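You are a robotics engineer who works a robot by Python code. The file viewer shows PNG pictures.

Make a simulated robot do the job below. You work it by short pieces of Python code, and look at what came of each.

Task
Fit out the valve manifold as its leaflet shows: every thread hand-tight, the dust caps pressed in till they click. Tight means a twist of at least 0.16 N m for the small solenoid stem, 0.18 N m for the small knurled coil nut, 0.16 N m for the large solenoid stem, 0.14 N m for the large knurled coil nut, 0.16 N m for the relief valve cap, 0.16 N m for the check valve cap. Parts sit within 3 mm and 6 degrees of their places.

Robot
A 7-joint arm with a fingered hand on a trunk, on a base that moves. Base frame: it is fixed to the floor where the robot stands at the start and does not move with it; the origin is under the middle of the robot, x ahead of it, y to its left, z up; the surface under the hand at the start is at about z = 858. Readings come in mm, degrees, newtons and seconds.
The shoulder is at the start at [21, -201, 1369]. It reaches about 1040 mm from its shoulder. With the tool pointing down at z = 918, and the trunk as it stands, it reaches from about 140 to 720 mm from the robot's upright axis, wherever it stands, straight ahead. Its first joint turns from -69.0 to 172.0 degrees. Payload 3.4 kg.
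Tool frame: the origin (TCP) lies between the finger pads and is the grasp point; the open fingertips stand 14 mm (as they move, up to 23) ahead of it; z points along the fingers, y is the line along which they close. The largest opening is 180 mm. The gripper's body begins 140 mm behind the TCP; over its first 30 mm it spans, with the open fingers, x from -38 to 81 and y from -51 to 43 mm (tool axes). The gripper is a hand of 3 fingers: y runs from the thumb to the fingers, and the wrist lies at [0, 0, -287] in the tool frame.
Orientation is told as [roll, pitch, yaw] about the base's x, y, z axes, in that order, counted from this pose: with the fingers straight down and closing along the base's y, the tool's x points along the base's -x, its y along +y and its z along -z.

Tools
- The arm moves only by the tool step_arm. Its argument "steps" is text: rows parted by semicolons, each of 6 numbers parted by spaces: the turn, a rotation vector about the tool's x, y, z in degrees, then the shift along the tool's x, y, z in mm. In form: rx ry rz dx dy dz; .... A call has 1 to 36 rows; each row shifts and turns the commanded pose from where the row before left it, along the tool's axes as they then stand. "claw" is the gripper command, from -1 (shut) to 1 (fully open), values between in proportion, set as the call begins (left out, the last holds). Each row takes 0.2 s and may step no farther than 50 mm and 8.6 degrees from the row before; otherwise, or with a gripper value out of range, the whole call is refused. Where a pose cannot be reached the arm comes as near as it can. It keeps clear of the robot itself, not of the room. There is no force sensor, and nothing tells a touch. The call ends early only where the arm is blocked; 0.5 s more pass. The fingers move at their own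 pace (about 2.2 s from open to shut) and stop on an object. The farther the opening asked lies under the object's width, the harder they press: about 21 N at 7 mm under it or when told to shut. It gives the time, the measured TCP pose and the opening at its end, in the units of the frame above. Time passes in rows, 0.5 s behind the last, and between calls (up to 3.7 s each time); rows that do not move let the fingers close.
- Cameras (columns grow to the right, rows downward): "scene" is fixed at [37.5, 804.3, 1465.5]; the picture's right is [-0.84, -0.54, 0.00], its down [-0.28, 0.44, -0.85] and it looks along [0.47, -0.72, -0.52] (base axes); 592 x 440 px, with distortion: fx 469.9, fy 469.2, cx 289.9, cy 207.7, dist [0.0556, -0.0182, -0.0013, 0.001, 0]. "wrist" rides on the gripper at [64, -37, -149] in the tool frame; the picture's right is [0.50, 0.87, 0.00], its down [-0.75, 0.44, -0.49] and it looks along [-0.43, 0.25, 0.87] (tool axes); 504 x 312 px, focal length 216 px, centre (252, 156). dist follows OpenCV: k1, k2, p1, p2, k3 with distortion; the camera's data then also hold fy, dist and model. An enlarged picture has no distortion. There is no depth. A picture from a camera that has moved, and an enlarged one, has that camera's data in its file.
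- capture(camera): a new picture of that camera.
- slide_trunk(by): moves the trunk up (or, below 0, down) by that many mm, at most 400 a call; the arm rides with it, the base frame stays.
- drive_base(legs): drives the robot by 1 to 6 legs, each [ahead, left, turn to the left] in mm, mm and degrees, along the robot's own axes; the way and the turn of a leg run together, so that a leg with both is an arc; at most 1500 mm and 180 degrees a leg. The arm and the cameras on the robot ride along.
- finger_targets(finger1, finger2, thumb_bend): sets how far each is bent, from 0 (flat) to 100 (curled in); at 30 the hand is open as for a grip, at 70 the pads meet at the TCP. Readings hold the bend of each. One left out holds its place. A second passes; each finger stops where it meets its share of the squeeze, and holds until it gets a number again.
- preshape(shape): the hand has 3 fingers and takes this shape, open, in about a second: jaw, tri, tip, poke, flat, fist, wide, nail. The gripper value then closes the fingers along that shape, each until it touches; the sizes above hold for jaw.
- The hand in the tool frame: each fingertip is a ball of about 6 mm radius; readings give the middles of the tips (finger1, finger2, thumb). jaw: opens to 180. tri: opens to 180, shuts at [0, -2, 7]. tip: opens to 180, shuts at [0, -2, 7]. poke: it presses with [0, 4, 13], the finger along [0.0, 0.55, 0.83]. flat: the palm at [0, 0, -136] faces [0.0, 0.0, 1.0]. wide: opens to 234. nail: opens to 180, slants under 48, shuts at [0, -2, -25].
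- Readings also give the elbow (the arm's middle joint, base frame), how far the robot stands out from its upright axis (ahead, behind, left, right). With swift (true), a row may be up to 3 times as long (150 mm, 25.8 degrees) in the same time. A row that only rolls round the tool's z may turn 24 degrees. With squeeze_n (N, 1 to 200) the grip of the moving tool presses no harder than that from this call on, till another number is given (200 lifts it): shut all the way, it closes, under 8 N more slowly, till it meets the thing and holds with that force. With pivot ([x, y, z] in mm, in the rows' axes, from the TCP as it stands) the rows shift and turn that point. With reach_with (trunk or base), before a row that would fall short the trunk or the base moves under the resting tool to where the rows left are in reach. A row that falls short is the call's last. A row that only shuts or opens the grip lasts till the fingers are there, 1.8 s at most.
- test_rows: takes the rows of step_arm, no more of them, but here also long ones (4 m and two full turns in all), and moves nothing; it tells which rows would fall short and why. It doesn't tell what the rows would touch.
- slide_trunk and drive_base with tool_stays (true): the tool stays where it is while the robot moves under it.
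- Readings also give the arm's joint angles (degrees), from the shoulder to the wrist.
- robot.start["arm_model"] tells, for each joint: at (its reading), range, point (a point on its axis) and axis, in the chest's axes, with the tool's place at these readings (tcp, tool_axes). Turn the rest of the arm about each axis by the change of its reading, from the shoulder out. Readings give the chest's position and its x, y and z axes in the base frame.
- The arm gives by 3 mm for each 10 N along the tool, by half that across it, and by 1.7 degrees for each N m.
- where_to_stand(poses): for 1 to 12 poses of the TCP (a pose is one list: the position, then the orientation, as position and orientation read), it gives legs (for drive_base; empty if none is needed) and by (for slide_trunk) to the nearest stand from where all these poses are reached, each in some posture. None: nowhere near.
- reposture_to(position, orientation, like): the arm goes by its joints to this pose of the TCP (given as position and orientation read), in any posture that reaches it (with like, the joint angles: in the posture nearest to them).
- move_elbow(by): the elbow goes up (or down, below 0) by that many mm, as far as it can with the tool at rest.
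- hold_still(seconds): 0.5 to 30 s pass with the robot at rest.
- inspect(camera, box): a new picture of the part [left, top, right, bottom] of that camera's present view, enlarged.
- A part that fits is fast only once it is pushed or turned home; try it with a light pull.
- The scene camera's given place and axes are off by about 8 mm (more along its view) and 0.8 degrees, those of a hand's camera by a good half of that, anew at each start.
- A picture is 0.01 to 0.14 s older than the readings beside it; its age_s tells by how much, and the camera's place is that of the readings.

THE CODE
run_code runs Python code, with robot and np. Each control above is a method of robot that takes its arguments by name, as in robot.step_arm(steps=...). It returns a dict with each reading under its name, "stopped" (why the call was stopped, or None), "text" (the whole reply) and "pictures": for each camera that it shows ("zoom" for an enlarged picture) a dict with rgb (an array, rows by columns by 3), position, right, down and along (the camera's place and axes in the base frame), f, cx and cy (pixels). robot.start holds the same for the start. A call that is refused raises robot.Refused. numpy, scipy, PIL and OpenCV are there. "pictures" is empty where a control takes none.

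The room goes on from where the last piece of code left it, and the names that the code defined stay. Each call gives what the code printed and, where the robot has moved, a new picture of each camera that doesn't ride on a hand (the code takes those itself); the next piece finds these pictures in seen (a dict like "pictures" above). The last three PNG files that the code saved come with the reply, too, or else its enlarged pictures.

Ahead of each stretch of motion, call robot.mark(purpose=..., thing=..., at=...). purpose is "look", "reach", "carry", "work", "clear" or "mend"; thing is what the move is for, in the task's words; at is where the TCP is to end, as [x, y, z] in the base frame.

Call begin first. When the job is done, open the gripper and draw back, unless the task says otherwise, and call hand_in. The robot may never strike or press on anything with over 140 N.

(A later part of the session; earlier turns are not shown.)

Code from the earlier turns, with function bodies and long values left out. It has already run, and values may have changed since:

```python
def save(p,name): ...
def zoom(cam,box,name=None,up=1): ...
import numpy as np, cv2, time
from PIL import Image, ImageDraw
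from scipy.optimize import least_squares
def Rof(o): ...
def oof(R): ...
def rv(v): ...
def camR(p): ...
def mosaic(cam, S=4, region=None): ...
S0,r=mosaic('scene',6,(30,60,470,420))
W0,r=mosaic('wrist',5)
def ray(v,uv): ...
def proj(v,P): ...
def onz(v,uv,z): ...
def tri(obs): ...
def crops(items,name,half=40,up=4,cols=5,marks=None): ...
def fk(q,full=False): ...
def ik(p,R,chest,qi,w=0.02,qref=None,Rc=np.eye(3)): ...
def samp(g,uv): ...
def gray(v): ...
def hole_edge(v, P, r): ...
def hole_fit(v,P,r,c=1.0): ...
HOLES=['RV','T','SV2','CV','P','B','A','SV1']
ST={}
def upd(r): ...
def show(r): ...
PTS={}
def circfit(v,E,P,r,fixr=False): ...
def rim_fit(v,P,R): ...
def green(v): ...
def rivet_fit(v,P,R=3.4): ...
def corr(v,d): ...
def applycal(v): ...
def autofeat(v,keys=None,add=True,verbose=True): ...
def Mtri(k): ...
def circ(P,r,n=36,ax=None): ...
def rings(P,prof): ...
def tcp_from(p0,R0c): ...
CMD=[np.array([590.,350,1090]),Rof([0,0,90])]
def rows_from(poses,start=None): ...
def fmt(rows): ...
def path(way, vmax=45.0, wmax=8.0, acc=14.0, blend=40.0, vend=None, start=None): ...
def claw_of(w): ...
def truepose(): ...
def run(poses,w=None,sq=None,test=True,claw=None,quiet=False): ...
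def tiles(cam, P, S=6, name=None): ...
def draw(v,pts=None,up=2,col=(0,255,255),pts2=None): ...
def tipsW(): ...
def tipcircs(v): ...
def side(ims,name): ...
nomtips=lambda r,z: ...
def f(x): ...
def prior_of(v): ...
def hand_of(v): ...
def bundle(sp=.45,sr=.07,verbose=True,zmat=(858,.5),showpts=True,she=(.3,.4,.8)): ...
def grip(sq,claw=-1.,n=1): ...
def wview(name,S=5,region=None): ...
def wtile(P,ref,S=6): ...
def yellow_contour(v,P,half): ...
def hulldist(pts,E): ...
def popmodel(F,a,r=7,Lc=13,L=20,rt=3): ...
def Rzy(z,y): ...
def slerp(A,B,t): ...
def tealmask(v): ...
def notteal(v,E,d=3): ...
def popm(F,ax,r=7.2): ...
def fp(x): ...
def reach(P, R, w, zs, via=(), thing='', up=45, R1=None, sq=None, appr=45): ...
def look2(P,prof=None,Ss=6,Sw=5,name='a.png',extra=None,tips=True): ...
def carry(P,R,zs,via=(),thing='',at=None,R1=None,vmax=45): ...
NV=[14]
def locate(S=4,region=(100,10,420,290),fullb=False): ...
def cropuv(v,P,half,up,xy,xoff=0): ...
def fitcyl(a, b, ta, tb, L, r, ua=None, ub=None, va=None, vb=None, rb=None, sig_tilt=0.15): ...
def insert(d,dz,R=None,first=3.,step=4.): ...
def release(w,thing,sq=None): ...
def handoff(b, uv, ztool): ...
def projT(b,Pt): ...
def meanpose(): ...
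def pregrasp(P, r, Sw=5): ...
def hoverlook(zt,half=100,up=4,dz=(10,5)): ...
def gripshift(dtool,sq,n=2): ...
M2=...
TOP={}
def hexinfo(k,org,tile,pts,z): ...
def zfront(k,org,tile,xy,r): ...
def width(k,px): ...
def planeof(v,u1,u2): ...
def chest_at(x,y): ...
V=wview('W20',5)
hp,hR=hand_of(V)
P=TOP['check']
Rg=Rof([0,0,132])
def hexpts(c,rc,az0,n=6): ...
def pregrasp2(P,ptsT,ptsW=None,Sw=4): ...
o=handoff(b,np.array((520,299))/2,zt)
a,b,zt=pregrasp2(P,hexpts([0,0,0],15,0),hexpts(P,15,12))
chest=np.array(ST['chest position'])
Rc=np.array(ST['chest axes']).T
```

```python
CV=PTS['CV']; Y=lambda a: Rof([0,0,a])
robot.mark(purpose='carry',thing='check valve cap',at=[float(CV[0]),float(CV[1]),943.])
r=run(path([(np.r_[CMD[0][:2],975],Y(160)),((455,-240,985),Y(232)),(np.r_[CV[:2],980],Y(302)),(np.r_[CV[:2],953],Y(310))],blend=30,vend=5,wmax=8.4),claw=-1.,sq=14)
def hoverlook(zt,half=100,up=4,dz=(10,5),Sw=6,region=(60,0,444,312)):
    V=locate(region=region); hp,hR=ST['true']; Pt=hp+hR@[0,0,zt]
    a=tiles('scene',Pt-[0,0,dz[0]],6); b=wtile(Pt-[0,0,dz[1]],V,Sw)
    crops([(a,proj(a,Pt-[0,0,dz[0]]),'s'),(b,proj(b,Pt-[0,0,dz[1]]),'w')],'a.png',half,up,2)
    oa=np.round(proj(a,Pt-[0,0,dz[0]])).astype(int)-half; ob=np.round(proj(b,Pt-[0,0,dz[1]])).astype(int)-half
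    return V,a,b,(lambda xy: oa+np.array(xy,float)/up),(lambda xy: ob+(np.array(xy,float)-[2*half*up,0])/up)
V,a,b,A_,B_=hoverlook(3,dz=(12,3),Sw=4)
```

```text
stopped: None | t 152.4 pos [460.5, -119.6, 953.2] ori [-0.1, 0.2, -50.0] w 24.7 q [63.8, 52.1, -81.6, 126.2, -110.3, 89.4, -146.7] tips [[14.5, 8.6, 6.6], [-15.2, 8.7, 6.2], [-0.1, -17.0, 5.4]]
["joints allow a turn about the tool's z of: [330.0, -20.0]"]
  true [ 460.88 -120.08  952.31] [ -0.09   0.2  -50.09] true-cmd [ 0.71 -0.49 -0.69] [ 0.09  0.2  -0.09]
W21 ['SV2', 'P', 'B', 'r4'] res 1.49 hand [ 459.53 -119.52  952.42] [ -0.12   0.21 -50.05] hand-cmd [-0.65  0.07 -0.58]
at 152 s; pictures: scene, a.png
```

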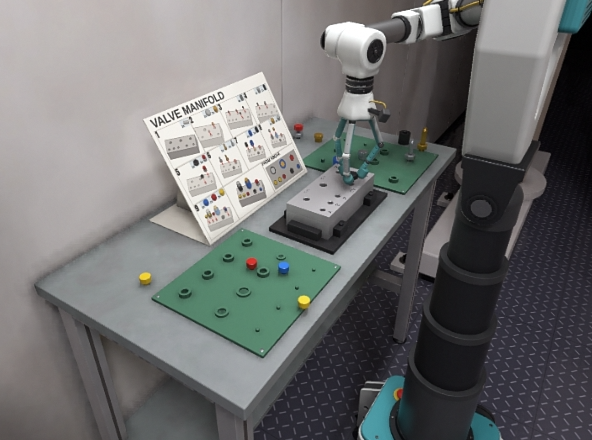

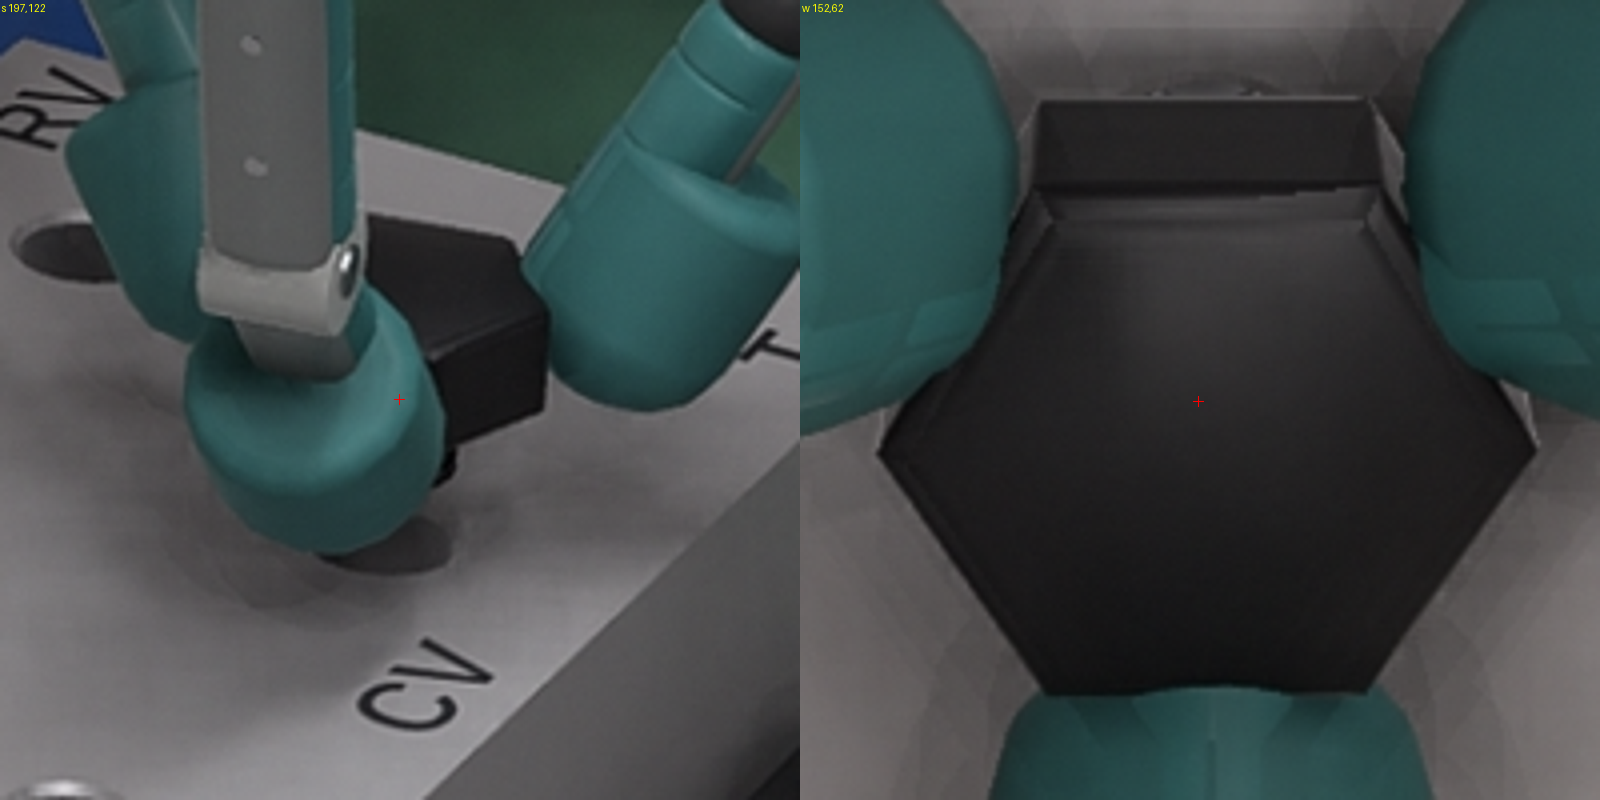

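```python
def fithex(obs,C0,az0,rc=15.59,h=10.,fixh=False):
    # obs: (view,uv,level) level 0 top edge of the flats, 1 bottom edge; corner index by nearest
    def corners(x):
        Q=rv([x[4],x[5],0])@rv([0,0,x[3]]); t=np.radians(np.arange(6)*60)
        return np.array([x[:3]+(np.stack([rc*np.cos(t),rc*np.sin(t),-np.ones(6)*x[6]*l],1))@Q.T for l in (0,1)]),Q
    x0=np.r_[C0,az0,0,0,h]; cs,_=corners(x0)
    idx=[np.linalg.norm(proj(v,cs[l])-uv,axis=1).argmin() for v,uv,l in obs]
    def f(x):
        cs,_=corners(x); return np.concatenate([(proj(v,cs[l][i])-uv)*np.linalg.norm(x[:3]-v['position'])/v['f'] for (v,uv,l),i in zip(obs,idx)]+[[(x[6]-h)*(5 if fixh else .1)]])
    s=least_squares(f,x0); Q=corners(s.x)[1]; print('hex',s.x,'res',np.abs(s.fun).max().round(2),idx); return s.x,-Q[:,2]
hp,hR=ST['true']
obs=[(b,B_(p),l) for p,l in (((877,453),0),((1537,452),0),((1043,696),0),((1367,694),0),((1036,190),0),((1378,184),0),((1040,100),1),((1370,99),1))]+[(a,A_(p),l) for p,l in (((550,316),0),((546,409),1),((513,241),0))]
x,ax=fithex(obs,hp-[0,0,4],310+180); tip=x[:3]+ax*21; print(ax,'thread tip',tip,tip-CV,'axis in tool',hR.T@(x[:3]-hp))
```

```text
hex [ 460.41 -119.4   950.1   490.14   -0.81    0.16   10.82] res 0.35 [np.int64(2), np.int64(5), np.int64(3), np.int64(4), np.int64(1), np.int64(0), np.int64(1), np.int64(0), np.int64(1), np.int64(1), np.int64(2)]
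[-0.   -0.01 -1.  ] thread tip [ 460.35 -119.7   929.11] [ 0.18 -0.1   7.24] axis in tool [-0.49  0.76  2.32]
at 152 s; pictures: none, as the robot has not moved
```

```python
piv=hR.T@(x[:3]-hp); hex0=x.copy(); z_before=hp[2]
r=insert(CV-tip,11.2,first=5,step=3)
V,a,b,A_,B_=hoverlook(3,dz=(12,3),Sw=4); print('hand sank',z_before-ST['true'][0][2])
```

```text
stopped: None | t 153.9 pos [459.5, -119.7, 942.4] ori [0.0, 0.1, -50.1] w 23.9 q [62.8, 52.1, -82.2, 125.7, -111.6, 88.4, -146.9] tips [[14.5, 8.6, 6.6], [-15.2, 8.7, 6.2], [-0.2, -16.6, 7.4]]
["joints allow a turn about the tool's z of: [330.0, -30.0]"]
  true [ 458.72 -120.03  940.92] [ -0.07   0.21 -50.09] true-cmd [-1.27 -0.54 -0.88] [ 0.12  0.19 -0.09]
W22 ['SV2', 'P', 'B', 'SV1', 'r2', 'r4'] res 1.16 hand [ 458.99 -119.72  941.44] [ -0.05   0.19 -50.07] hand-cmd [-1.   -0.23 -0.36]
hand sank 10.98853236445882
at 154 s; pictures: scene, a.png
```

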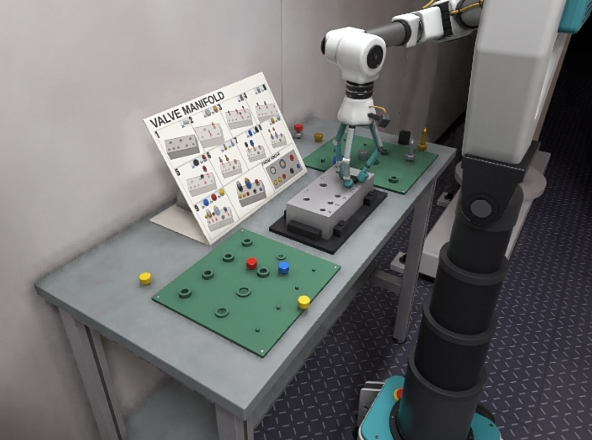

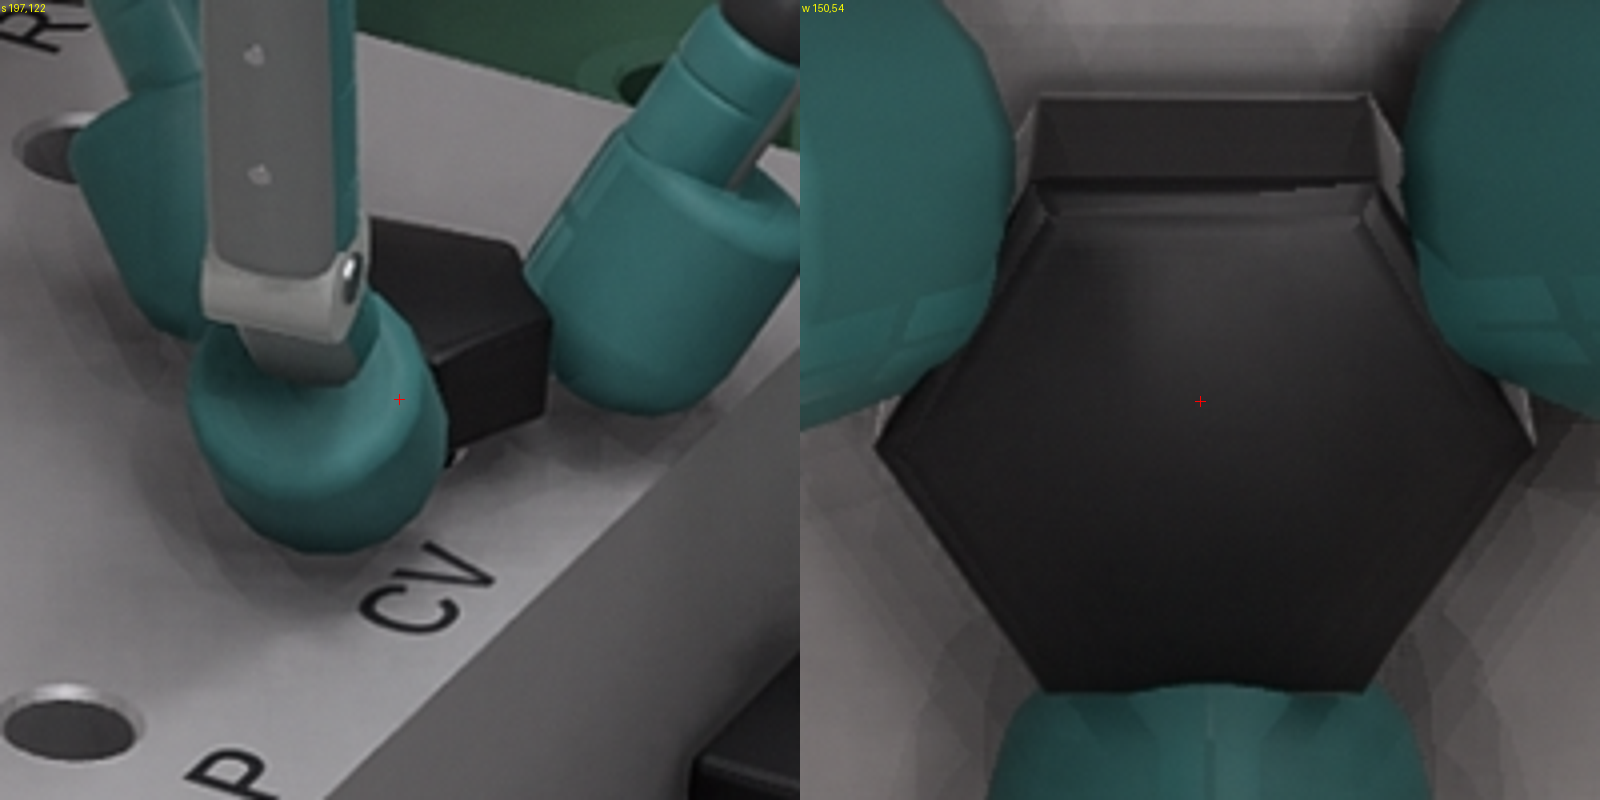

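```python
z_before=ST['true'][0][2]; c0=CMD[0].copy()
r=run([(c0+[.2,0,-1.7],CMD[1]),(c0+[.3,0,-3.4],CMD[1]),(c0+[.3,0,-5],CMD[1])])
V,a,b,A_,B_=hoverlook(3,dz=(12,3),Sw=4); print('hand sank',z_before-ST['true'][0][2])
```

```text
stopped: None | t 154.8 pos [459.4, -119.2, 940.3] ori [0.1, 0.3, -50.0] w 23.9 q [62.6, 52.1, -82.3, 125.5, -111.9, 88.2, -147.1] tips [[13.3, 8.9, 7.0], [-16.7, 8.8, 7.4], [-0.2, -16.6, 7.4]]
["joints allow a turn about the tool's z of: [330.0, -30.0]"]
  true [ 459.96 -119.3   939.58] [  0.05   0.23 -50.02] true-cmd [-0.32  0.19  2.78] [ 0.21  0.11 -0.02]
W23 ['P', 'B', 'r2', 'r4'] res 1.93 hand [ 459.18 -119.35  939.81] [  0.03   0.2  -50.05] hand-cmd [-1.11  0.14  3.01]
hand sank 1.6203660873139825
at 155 s; pictures: scene, a.png
```

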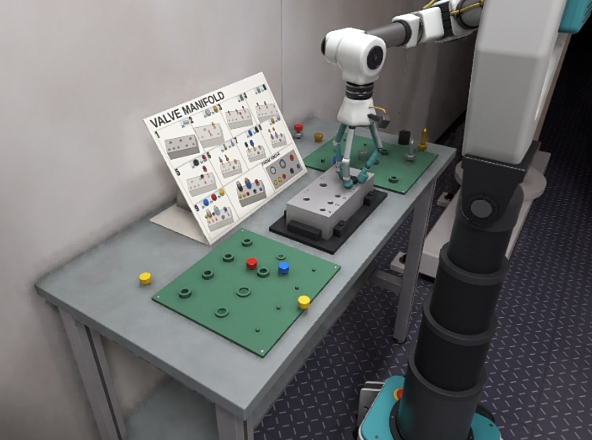

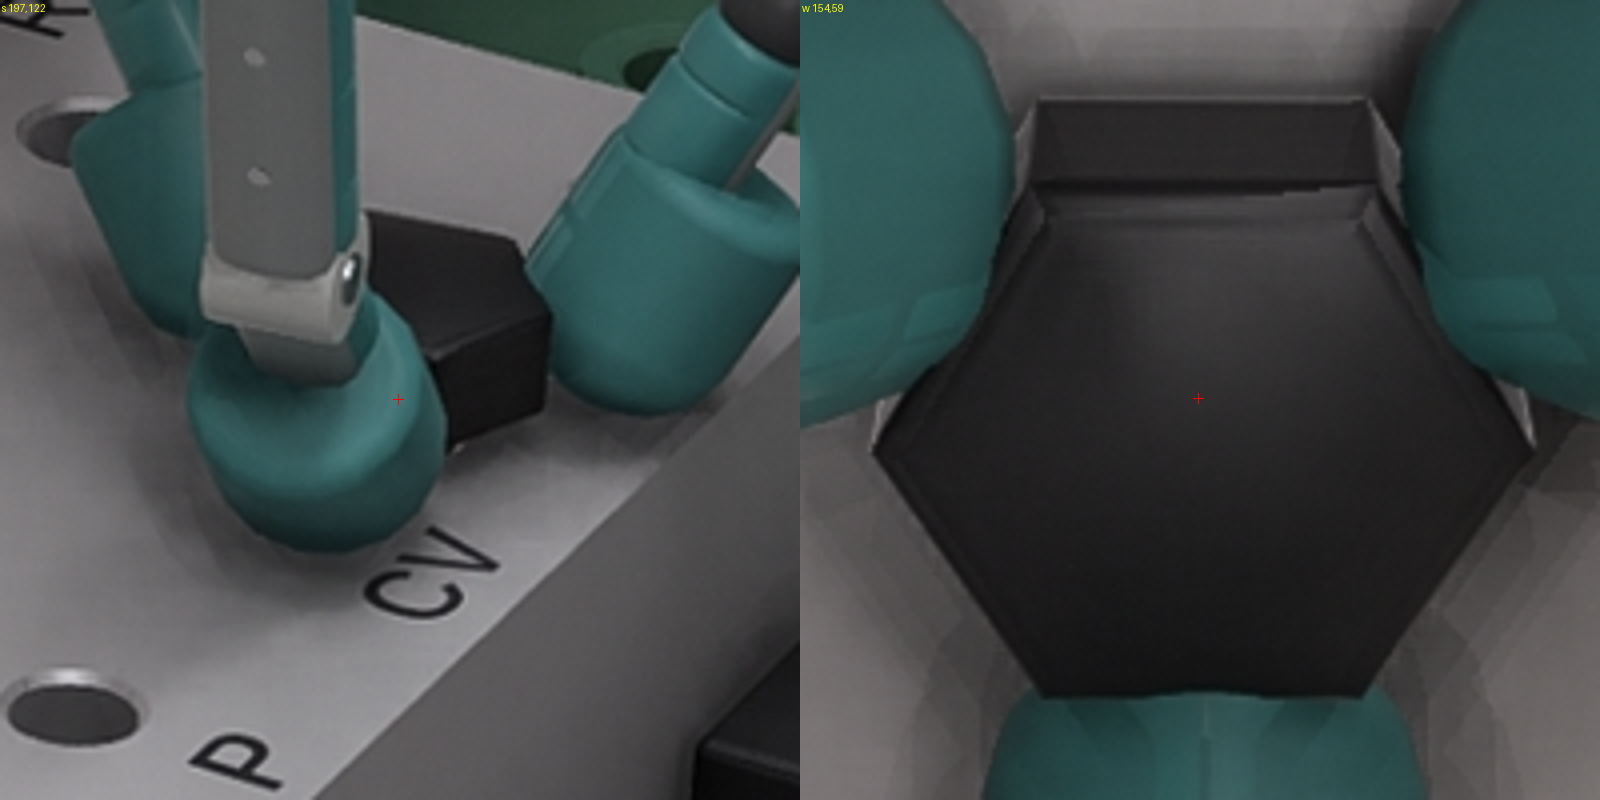

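```python
def turn(ang,dz,piv,step=15.,sq=None,quiet=False):
    # roll about the tool z through piv (tool xy); positive = clockwise from above; dz down
    n=int(np.ceil(abs(ang)/step))+1; w=np.ones(n); w[0]=w[-1]=.5; w/=w.sum()
    rows=[np.r_[0,0,ang*x,0,0,dz*x] for x in w]; pv=[float(piv[0]),float(piv[1]),0.]
    kw=dict(steps=fmt(rows),pivot=pv)
    if abs(ang)*w.max()>8.5 and abs(dz)>1e-6: kw['swift']=True
    if sq: kw.update(squeeze_n=sq,claw=-1.)
    try: r=robot.step_arm(**kw)
    except robot.Refused as e:
        print('refused',e); kw['swift']=True; r=robot.step_arm(**kw)
    upd(r); c=CMD[0]+CMD[1]@pv; CMD[1]=CMD[1]@rv([0,0,ang]); CMD[0]=c-CMD[1]@pv+CMD[1][:,2]*dz
    show(r); ST['true']=truepose(); print('  true',ST['true'][0],oof(ST['true'][1]),'cmd',CMD[0],oof(CMD[1])); return r
robot.mark(purpose='work',thing='check valve cap',at=[float(CV[0]),float(CV[1]),935.5])
z_before=ST['true'][0][2]
r=turn(160,0,piv)
V,a,b,A_,B_=hoverlook(3,dz=(12,3),Sw=4); print('hand sank',z_before-ST['true'][0][2])
```

```text
stopped: None | t 157.8 pos [461.2, -119.0, 939.7] ori [0.0, -0.2, 150.4] w 24.0 q [45.5, 49.3, -62.2, 125.6, -117.4, 99.1, 6.8] tips [[13.3, 8.9, 7.0], [-16.7, 8.8, 7.4], [-0.2, -16.6, 7.4]]
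["joints allow a turn about the tool's z of: [170.0, -180.0]"]
  true [ 460.49 -119.85  939.1 ] [  0.13  -0.19 150.39] cmd [ 461.99 -118.95  936.8 ] [  0.   0. 150.]
W24 ['RV', 'SV2', 'A', 'SV1'] res 2.86 hand [ 461.49 -119.25  939.17] [  0.03  -0.15 150.46] hand-cmd [-0.5  -0.3   2.37]
hand sank 0.6459036724872931
at 158 s; pictures: scene, a.png
```

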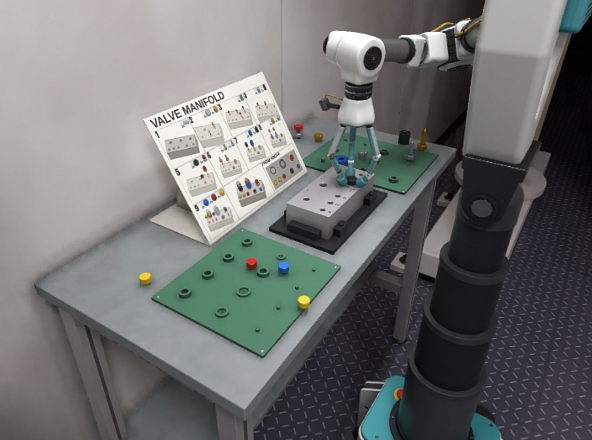

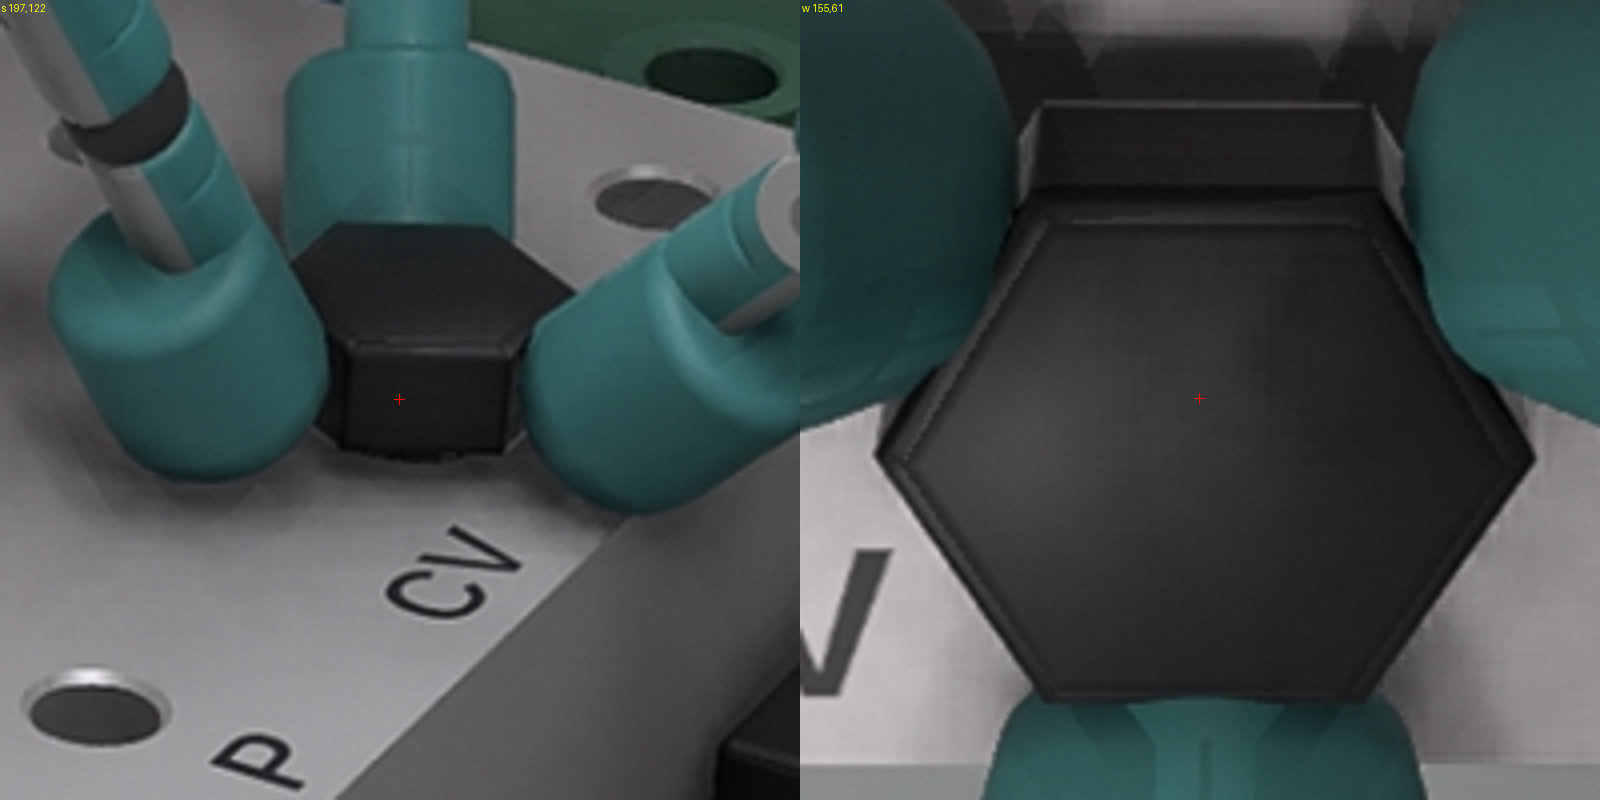

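```python
hp,hR=ST['true']
obs=[(b,B_(p),l) for p,l in (((874,456),0),((1535,459),0),((1040,702),0),((1366,703),0),((1033,188),0),((1380,188),0),((1043,103),1),((1372,104),1))]+[(a,A_(p),l) for p,l in (((345,354),0),((507,358),0),((340,450),1),((502,454),1),((335,225),0),((492,229),0))]
x,ax=fithex(obs,hp-[0,0,2.3],150+180); print('gap',x[2]-x[6]-CV[2],x[:2]-CV[:2])
z_before=hp[2]
r=turn(155,0,piv)
V,a,b,A_,B_=hoverlook(3,dz=(12,3),Sw=4); print('hand sank',z_before-ST['true'][0][2])
```

```text
hex [ 460.34 -119.48  936.9   330.28   -0.34    0.76   11.09] res 0.39 [np.int64(2), np.int64(5), np.int64(3), np.int64(4), np.int64(1), np.int64(0), np.int64(1), np.int64(0), np.int64(2), np.int64(3), np.int64(2), np.int64(3), np.int64(0), np.int64(5)]
gap 3.9512866799050244 [0.17 0.11]
stopped: None | t 160.9 pos [459.8, -119.2, 938.4] ori [0.1, 0.1, -4.7] w 24.0 q [35.4, 46.3, -50.1, 126.4, -121.5, 105.6, 157.6] tips [[15.3, 9.0, 6.9], [-14.6, 8.6, 7.0], [-0.2, -16.6, 7.4]]
["joints allow a turn about the tool's z of: [20.0, -340.0]"]
  true [ 459.41 -121.19  938.18] [ 0.09  0.16 -4.69] cmd [ 460.64 -120.09  936.8 ] [ 0.  0. -5.]
W25 ['T', 'SV2', 'SV1'] res 1.75 hand [ 459.25 -120.23  938.66] [ 0.08  0.1  -4.72] hand-cmd [-1.38 -0.14  1.86]
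hand sank 0.5114578710029036
at 161 s; pictures: scene, a.png
```

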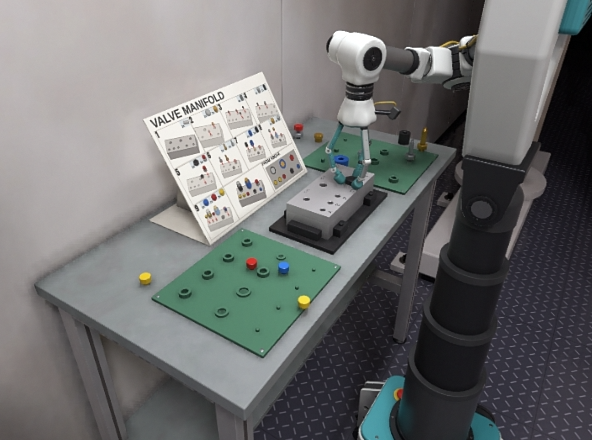

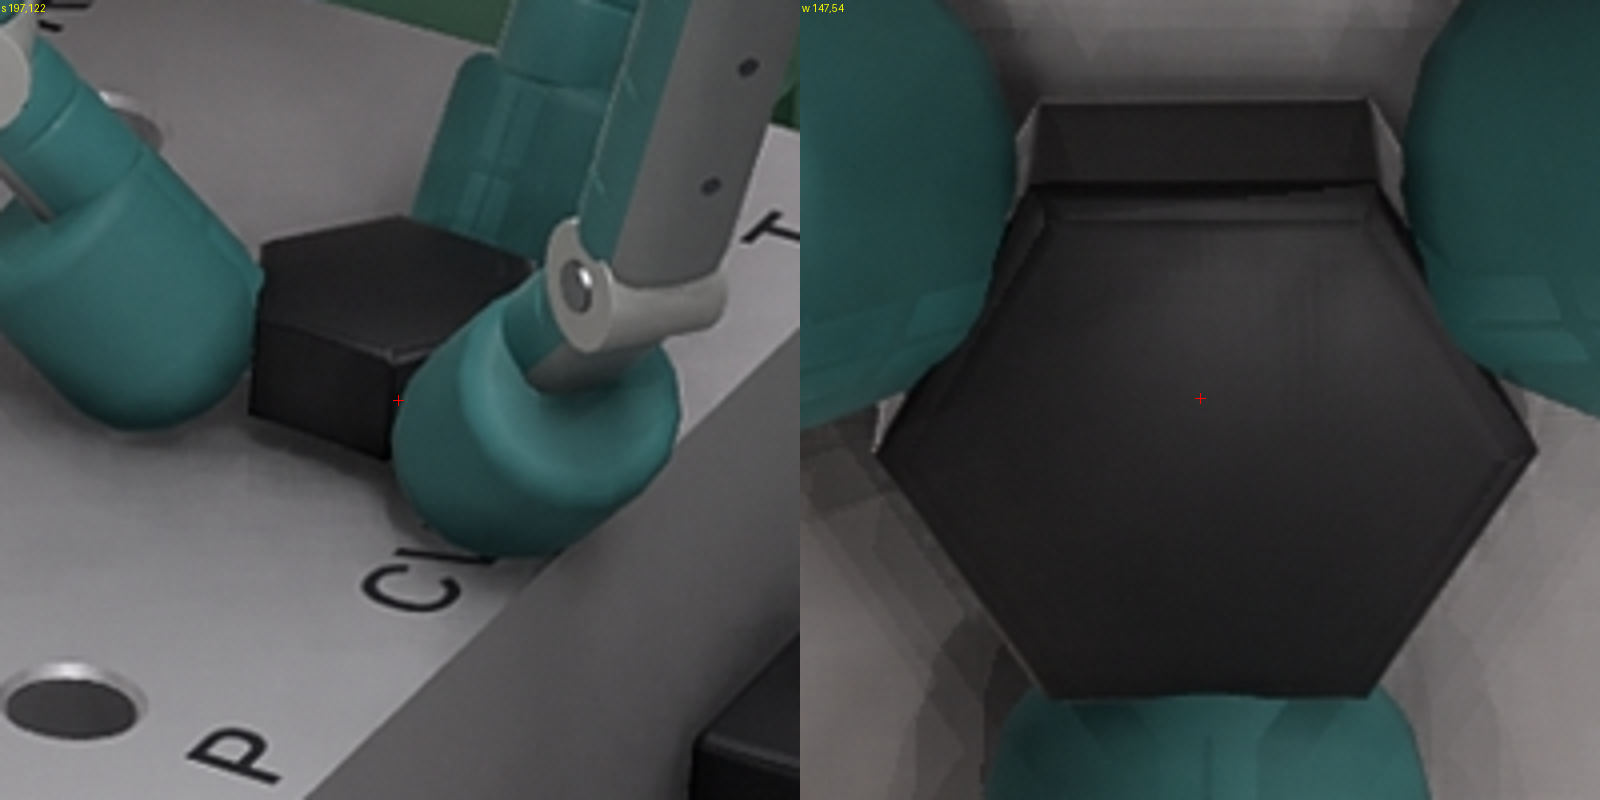

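```python
def twist():
    t=np.array(ST['fingertips']); a=np.degrees(np.arctan2(t[:,1],t[:,0])); d=(a-[30,150,270]+180)%360-180; return d.mean(),d,np.hypot(t[:,0],t[:,1])
def rewind(ang,w,target,R_end=None):
    # open, shift to target, roll back counter-clockwise
    n=int(np.ceil(ang/23.5))+1; ww=np.ones(n); ww[0]=ww[-1]=.5; ww/=ww.sum()
    rows=[np.zeros(6),np.r_[0,0,0,CMD[1].T@(np.array(target)-CMD[0])]]+[np.r_[0,0,-ang*x,0,0,0] for x in ww]
    r=upd(robot.step_arm(steps=fmt(rows),claw=claw_of(w))); CMD[0]=np.array(target,float); CMD[1]=CMD[1]@rv([0,0,-ang]); show(r); ST['true']=truepose(); return r
def spin(ang,sq=None,close=False,dz=0.,step=20.,piv=None):
    n=int(np.ceil(abs(ang)/step))+1; w=np.ones(n); w[0]=w[-1]=.5; w/=w.sum()
    rows=([np.zeros(6)]*2 if close else [])+([np.r_[0,0,0,0,0,dz]] if dz else [])+[np.r_[0,0,ang*x,0,0,0] for x in w]
    kw=dict(steps=fmt(rows)); pv=np.zeros(3)
    if piv is not None: pv=np.r_[piv[:2],0.]; kw['pivot']=[float(x) for x in pv]
    if close or sq: kw.update(claw=-1.,squeeze_n=sq)
    r=upd(robot.step_arm(**kw)); c=CMD[0]+CMD[1]@pv; CMD[1]=CMD[1]@rv([0,0,ang]); CMD[0]=c-CMD[1]@pv+CMD[1][:,2]*dz; ST['true']=truepose()
    tw=twist(); print('spin',ang,'stopped',r.get('stopped'),'t',r['clock'],'pos',r['position'],'yaw',r['orientation'][2],'cmdyaw %.1f'%oof(CMD[1])[2],'cmdz %.1f'%CMD[0][2],'w',r['gripper_width'],'q',r['joint angles'],'twist %.1f'%tw[0],tw[1],tw[2]); return r
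BIAS=np.array([-.8,0,-.5])
r=rewind(300,40,np.r_[CV[:2],940.7]-BIAS)
for i in range(3):
    r=spin(100,sq=14 if i==0 else None,close=(i==0),dz=.6 if i==0 else 0)
    if abs(twist()[0])>3: break
V,a,b,A_,B_=hoverlook(3,dz=(12,3),Sw=4)
```

```text
stopped: None | t 165.6 pos [460.5, -119.1, 939.7] ori [-0.1, 0.1, -64.8] w 41.5 q [67.8, 51.9, -88.0, 125.4, -110.4, 85.5, -130.9] tips [[22.8, 12.5, 6.1], [-21.6, 12.5, 6.9], [0.3, -26.3, 7.0]]
["joints allow a turn about the tool's z of: [320.0, -40.0]"]
spin 100 stopped None t 168.8 pos [460.6, -119.4, 939.3] yaw -164.8 cmdyaw -165.0 cmdz 940.6 w 26.0 q [57.6, 51.5, -76.2, 125.4, -113.1, 91.7, -33.8] twist 0.3 [ 2.22 -2.5   1.31] [17.26 17.31 17.5 ]
spin 100 stopped None t 170.6 pos [461.5, -120.1, 940.2] yaw 95.2 cmdyaw 95.0 cmdz 940.6 w 26.2 q [47.9, 50.1, -64.7, 125.9, -116.1, 97.7, 63.1] twist 0.1 [ 2.22 -2.5   0.68] [17.26 17.31 16.9 ]
spin 100 stopped None t 172.4 pos [461.7, -120.1, 939.8] yaw -4.9 cmdyaw -5.0 cmdz 940.6 w 26.3 q [36.0, 46.1, -50.5, 126.3, -121.4, 106.0, 158.2] twist 0.2 [ 2.22 -2.28  0.68] [17.26 17.98 16.9 ]
W26 ['RV', 'T'] res 1.56 hand [ 460.58 -120.32  938.9 ] [-0.14  0.13 -5.05] hand-cmd [-0.39 -0.73 -1.7 ]
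at 172 s; pictures: scene, a.png
```

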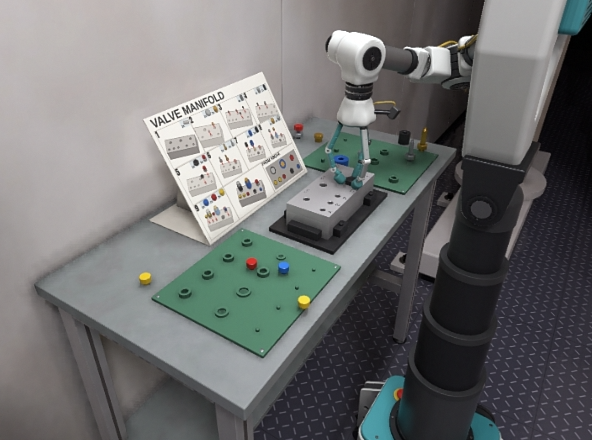

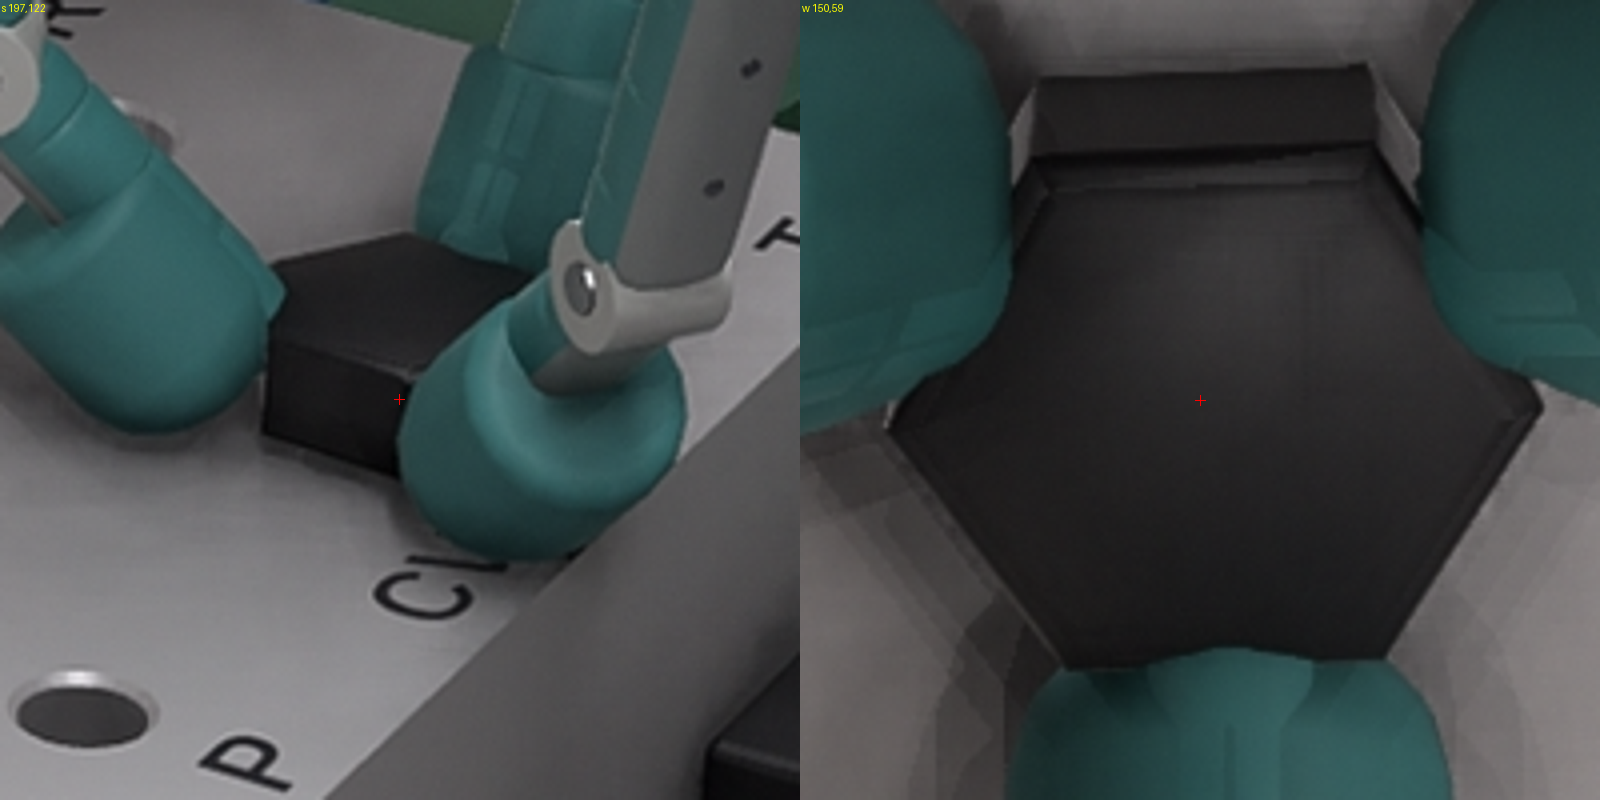

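```python
hp,hR=ST['true']
obs=[(b,B_(p),l) for p,l in (((889,430),0),((1544,408),0),((1066,671),0),((1386,659),0),((1030,158),0),((1374,144),0),((1040,77),1),((1368,65),1))]+[(a,A_(p),l) for p,l in (((267,345),0),((263,432),1),((410,232),0))]
x,ax=fithex(obs,hp-[0,0,4],-5+180,h=11,fixh=True); print('gap',x[2]-x[6]-CV[2],x[:2]-CV[:2])
```

```text
hex [ 460.25 -119.62  934.69  176.96   -1.45   -1.09   10.99] res 0.56 [np.int64(2), np.int64(5), np.int64(3), np.int64(4), np.int64(1), np.int64(0), np.int64(1), np.int64(0), np.int64(4), np.int64(4), np.int64(2)]
gap 1.8393652098609437 [ 0.08 -0.02]
at 172 s; pictures: none, as the robot has not moved
```

```python
BIAS=np.array([-.4,-.3,-1.2])
r=rewind(302,40,np.r_[CV[:2],938.8]-BIAS)
for i,an in enumerate((160,70,72)):
    r=spin(an,sq=14 if i==0 else None,close=(i==0),dz=.6 if i==0 else 0)
    if abs(twist()[0])>3 or twist()[2].mean()>18.6: break
V,a,b,A_,B_=hoverlook(3,dz=(12,3),Sw=4)
```

```text
stopped: None | t 177.1 pos [461.1, -120.2, 940.0] ori [0.0, 0.0, -62.9] w 39.6 q [68.6, 52.0, -88.9, 125.6, -110.2, 85.1, -132.6] tips [[21.8, 13.0, 7.5], [-21.1, 12.7, 7.7], [-0.2, -25.8, 7.5]]
["joints allow a turn about the tool's z of: [320.0, -40.0]"]
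spin 160 stopped None t 180.9 pos [460.4, -119.8, 938.3] yaw 137.2 cmdyaw 137.0 cmdz 939.4 w 25.3 q [52.7, 51.0, -70.7, 125.7, -115.0, 94.5, 22.8] twist 1.2 [1.41 1.04 1.03] [17.46 18.17 16.7 ]
spin 70 stopped None t 182.5 pos [460.2, -120.3, 938.1] yaw 67.3 cmdyaw 67.0 cmdz 939.4 w 24.9 q [44.2, 49.4, -60.8, 126.1, -117.9, 99.6, 89.7] twist 0.1 [ 1.41 -2.26  1.03] [17.46 16.67 16.7 ]
spin 72 stopped None t 184.1 pos [460.5, -120.6, 938.9] yaw -4.8 cmdyaw -5.0 cmdz 939.4 w 24.9 q [35.7, 46.3, -50.5, 126.5, -121.5, 105.5, 158.0] twist 1.3 [1.41 1.46 1.03] [17.46 18.21 16.7 ]
W27 ['T', 'SV2', 'SV1'] res 1.14 hand [ 459.7  -120.19  938.12] [ 0.1   0.12 -4.87] hand-cmd [-0.87 -0.89 -1.28]
at 184 s; pictures: scene, a.png
```

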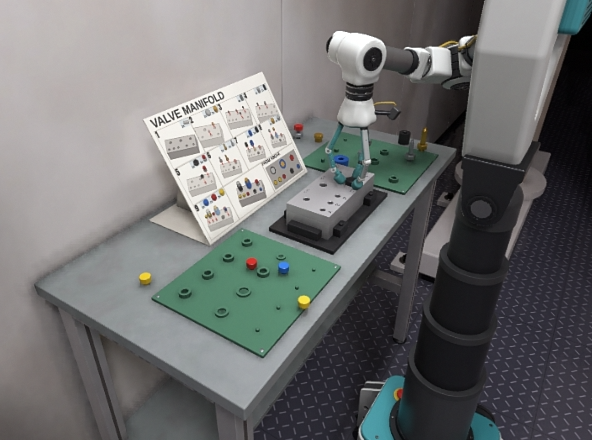

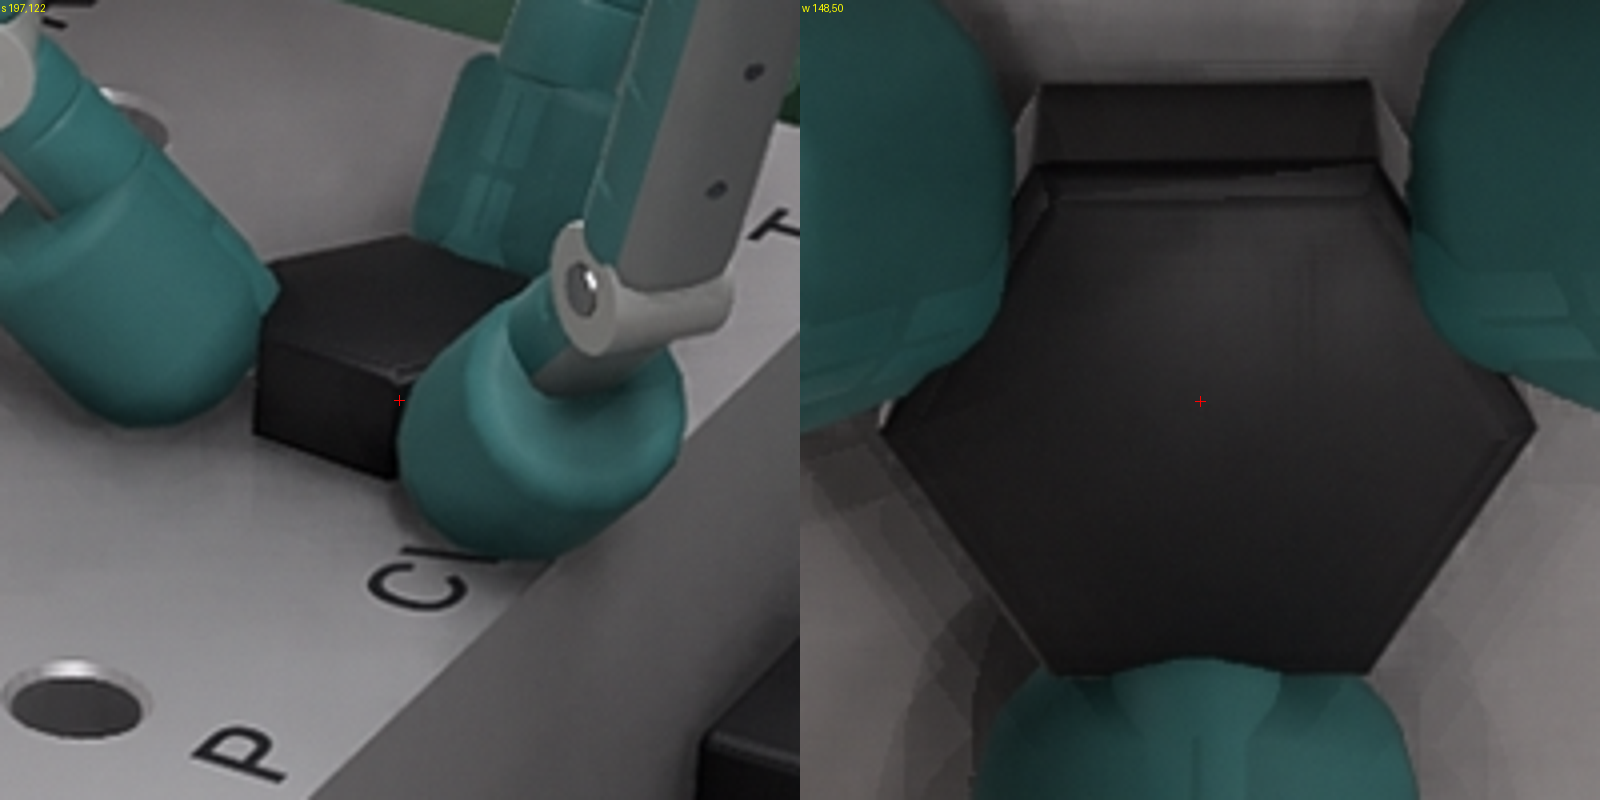

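```python
hp,hR=ST['true']
obs=[(b,B_(p),l) for p,l in (((880,433),0),((1536,427),0),((1050,677),0),((1371,674),0),((1034,165),0),((1378,160),0),((1042,84),1),((1369,79),1))]+[(a,A_(p),l) for p,l in (((259,345),0),((254,433),1),((388,479),1),((406,235),0))]
x,ax=fithex(obs,hp-[0,0,4],-5+180,h=11,fixh=True); print('gap',x[2]-x[6]-CV[2],x[:2]-CV[:2])
```

```text
hex [ 460.14 -119.48  933.69  175.62   -0.92   -0.44   10.99] res 0.65 [np.int64(2), np.int64(5), np.int64(3), np.int64(4), np.int64(1), np.int64(0), np.int64(1), np.int64(0), np.int64(4), np.int64(4), np.int64(5), np.int64(2)]
gap 0.8407002656524583 [-0.03  0.12]
at 184 s; pictures: none, as the robot has not moved
```

```python
BIAS=np.array([-.6,-.5,-1.2])
r=rewind(300,40,np.r_[CV[:2],937.7]-BIAS)
tot=0
for i,an in enumerate((130,40,40,40,40)):
    r=spin(an,sq=14 if i==0 else None,close=(i==0),dz=.4 if i==0 else 0); tot+=an
    if twist()[0]<-2.5 or twist()[2].mean()>18.6: break
print(tot)
V,a,b,A_,B_=hoverlook(3,dz=(12,3),Sw=4)
```

```text
stopped: None | t 188.8 pos [460.4, -118.8, 940.2] ori [0.2, 0.2, -64.6] w 41.0 q [67.9, 52.1, -88.5, 125.5, -110.6, 84.9, -131.0] tips [[22.6, 13.0, 6.7], [-21.2, 13.1, 7.3], [0.1, -25.8, 6.4]]
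["joints allow a turn about the tool's z of: [320.0, -40.0]"]
spin 130 stopped None t 192.8 pos [461.0, -119.7, 938.1] yaw 165.2 cmdyaw 165.0 cmdz 938.5 w 26.2 q [55.8, 51.3, -74.5, 125.6, -114.1, 92.5, -4.1] twist -0.4 [ 0.4  -0.52 -1.04] [17.39 17.53 16.5 ]
spin 40 stopped None t 194.0 pos [460.1, -119.3, 938.4] yaw 125.5 cmdyaw 125.0 cmdz 938.5 w 26.2 q [51.3, 50.6, -69.3, 125.7, -115.4, 95.3, 34.3] twist -8.6 [-11.28 -13.47  -1.04] [19.01 15.84 16.5 ]
170
W28 ['RV', 'T', 'SV2', 'P', 'B', 'SV1'] res 3.22 hand [ 459.98 -118.07  937.36] [  0.07  -0.03 125.51] hand-cmd [-0.79  1.02 -1.14]
at 194 s; pictures: scene, a.png
```

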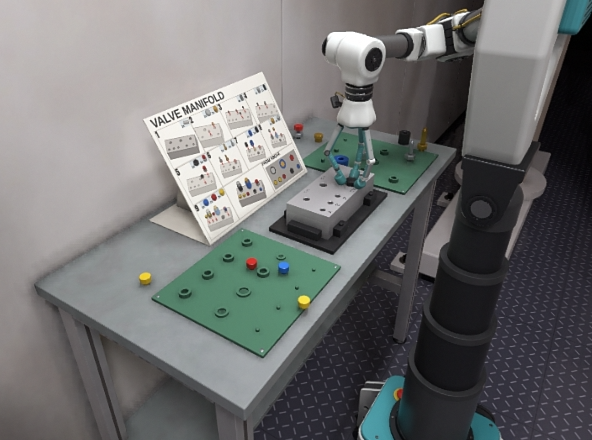

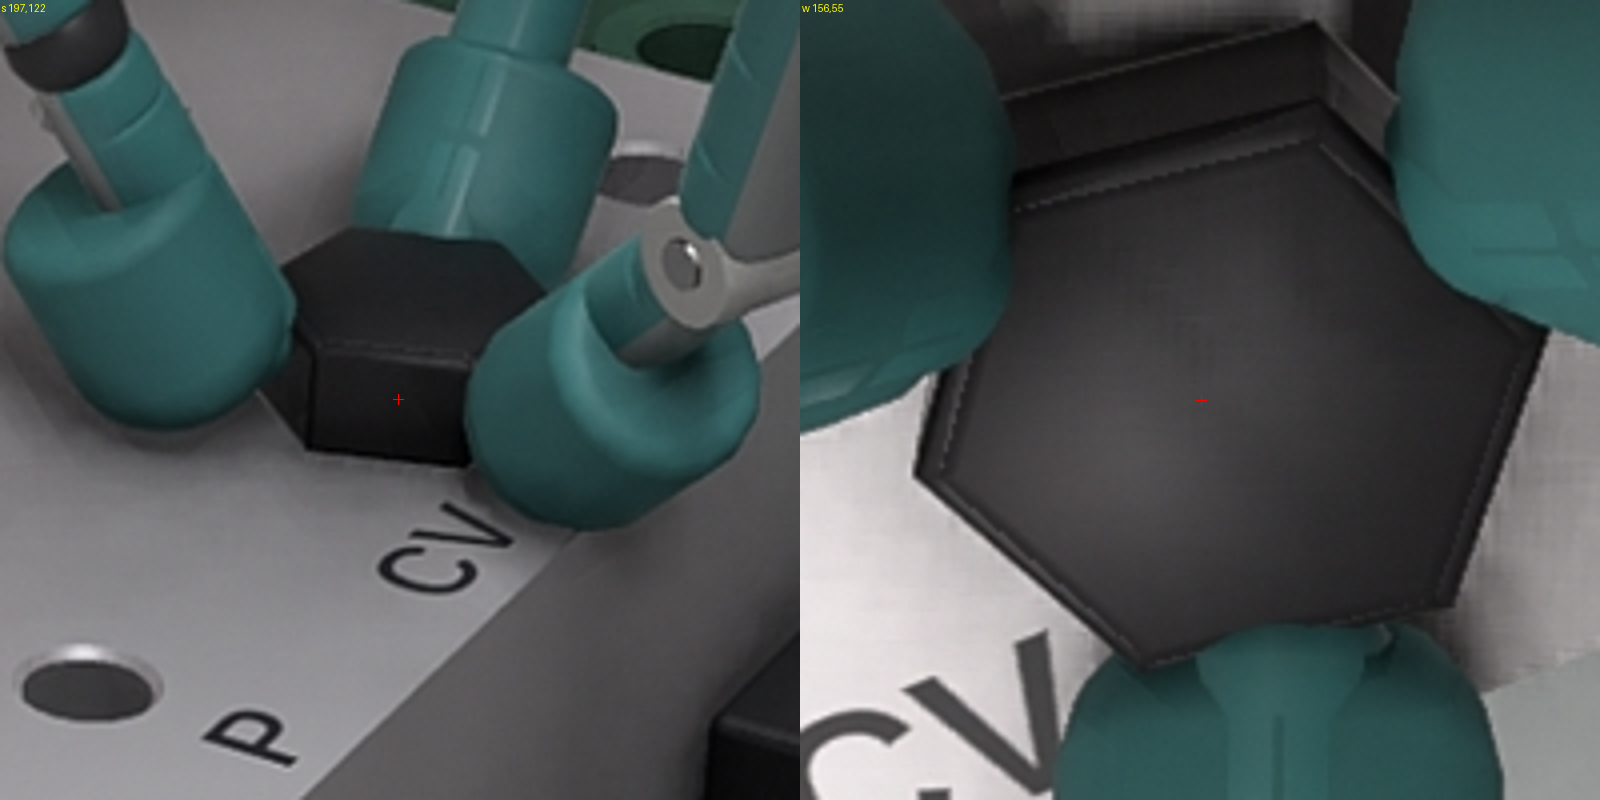

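```python
hp,hR=ST['true']
obs=[(b,B_(p),l) for p,l in (((914,474),0),((1143,670),0),((1453,605),0),((1318,98),0),((1314,20),1))]+[(a,A_(p),l) for p,l in (((313,352),0),((306,449),1))]
x,ax=fithex(obs,hp-[0,0,4],140+180,h=11,fixh=True); print('gap',x[2]-x[6]-CV[2],x[:2]-CV[:2])
r=spin(12,step=6)
V,a,b,A_,B_=hoverlook(3,dz=(12,3),Sw=4)
```

```text
hex [ 460.51 -119.61  933.29  320.39    0.14    1.21   11.  ] res 0.32 [np.int64(2), np.int64(3), np.int64(4), np.int64(0), np.int64(0), np.int64(2), np.int64(2)]
gap 0.42516501430816334 [ 0.34 -0.02]
spin 12 stopped None t 195.2 pos [460.6, -119.6, 938.7] yaw 113.9 cmdyaw 113.0 cmdz 938.5 w 25.9 q [50.0, 50.3, -67.7, 125.7, -115.9, 96.3, 45.4] twist -7.3 [ -8.26 -12.65  -1.04] [18.63 17.27 16.5 ]
W29 ['RV', 'T', 'SV2', 'P', 'B', 'A', 'r2', 'r6'] res 3.75 hand [ 460.46 -118.46  937.64] [  0.17   0.03 113.84] hand-cmd [-0.31  0.63 -0.86]
at 195 s; pictures: scene, a.png
```

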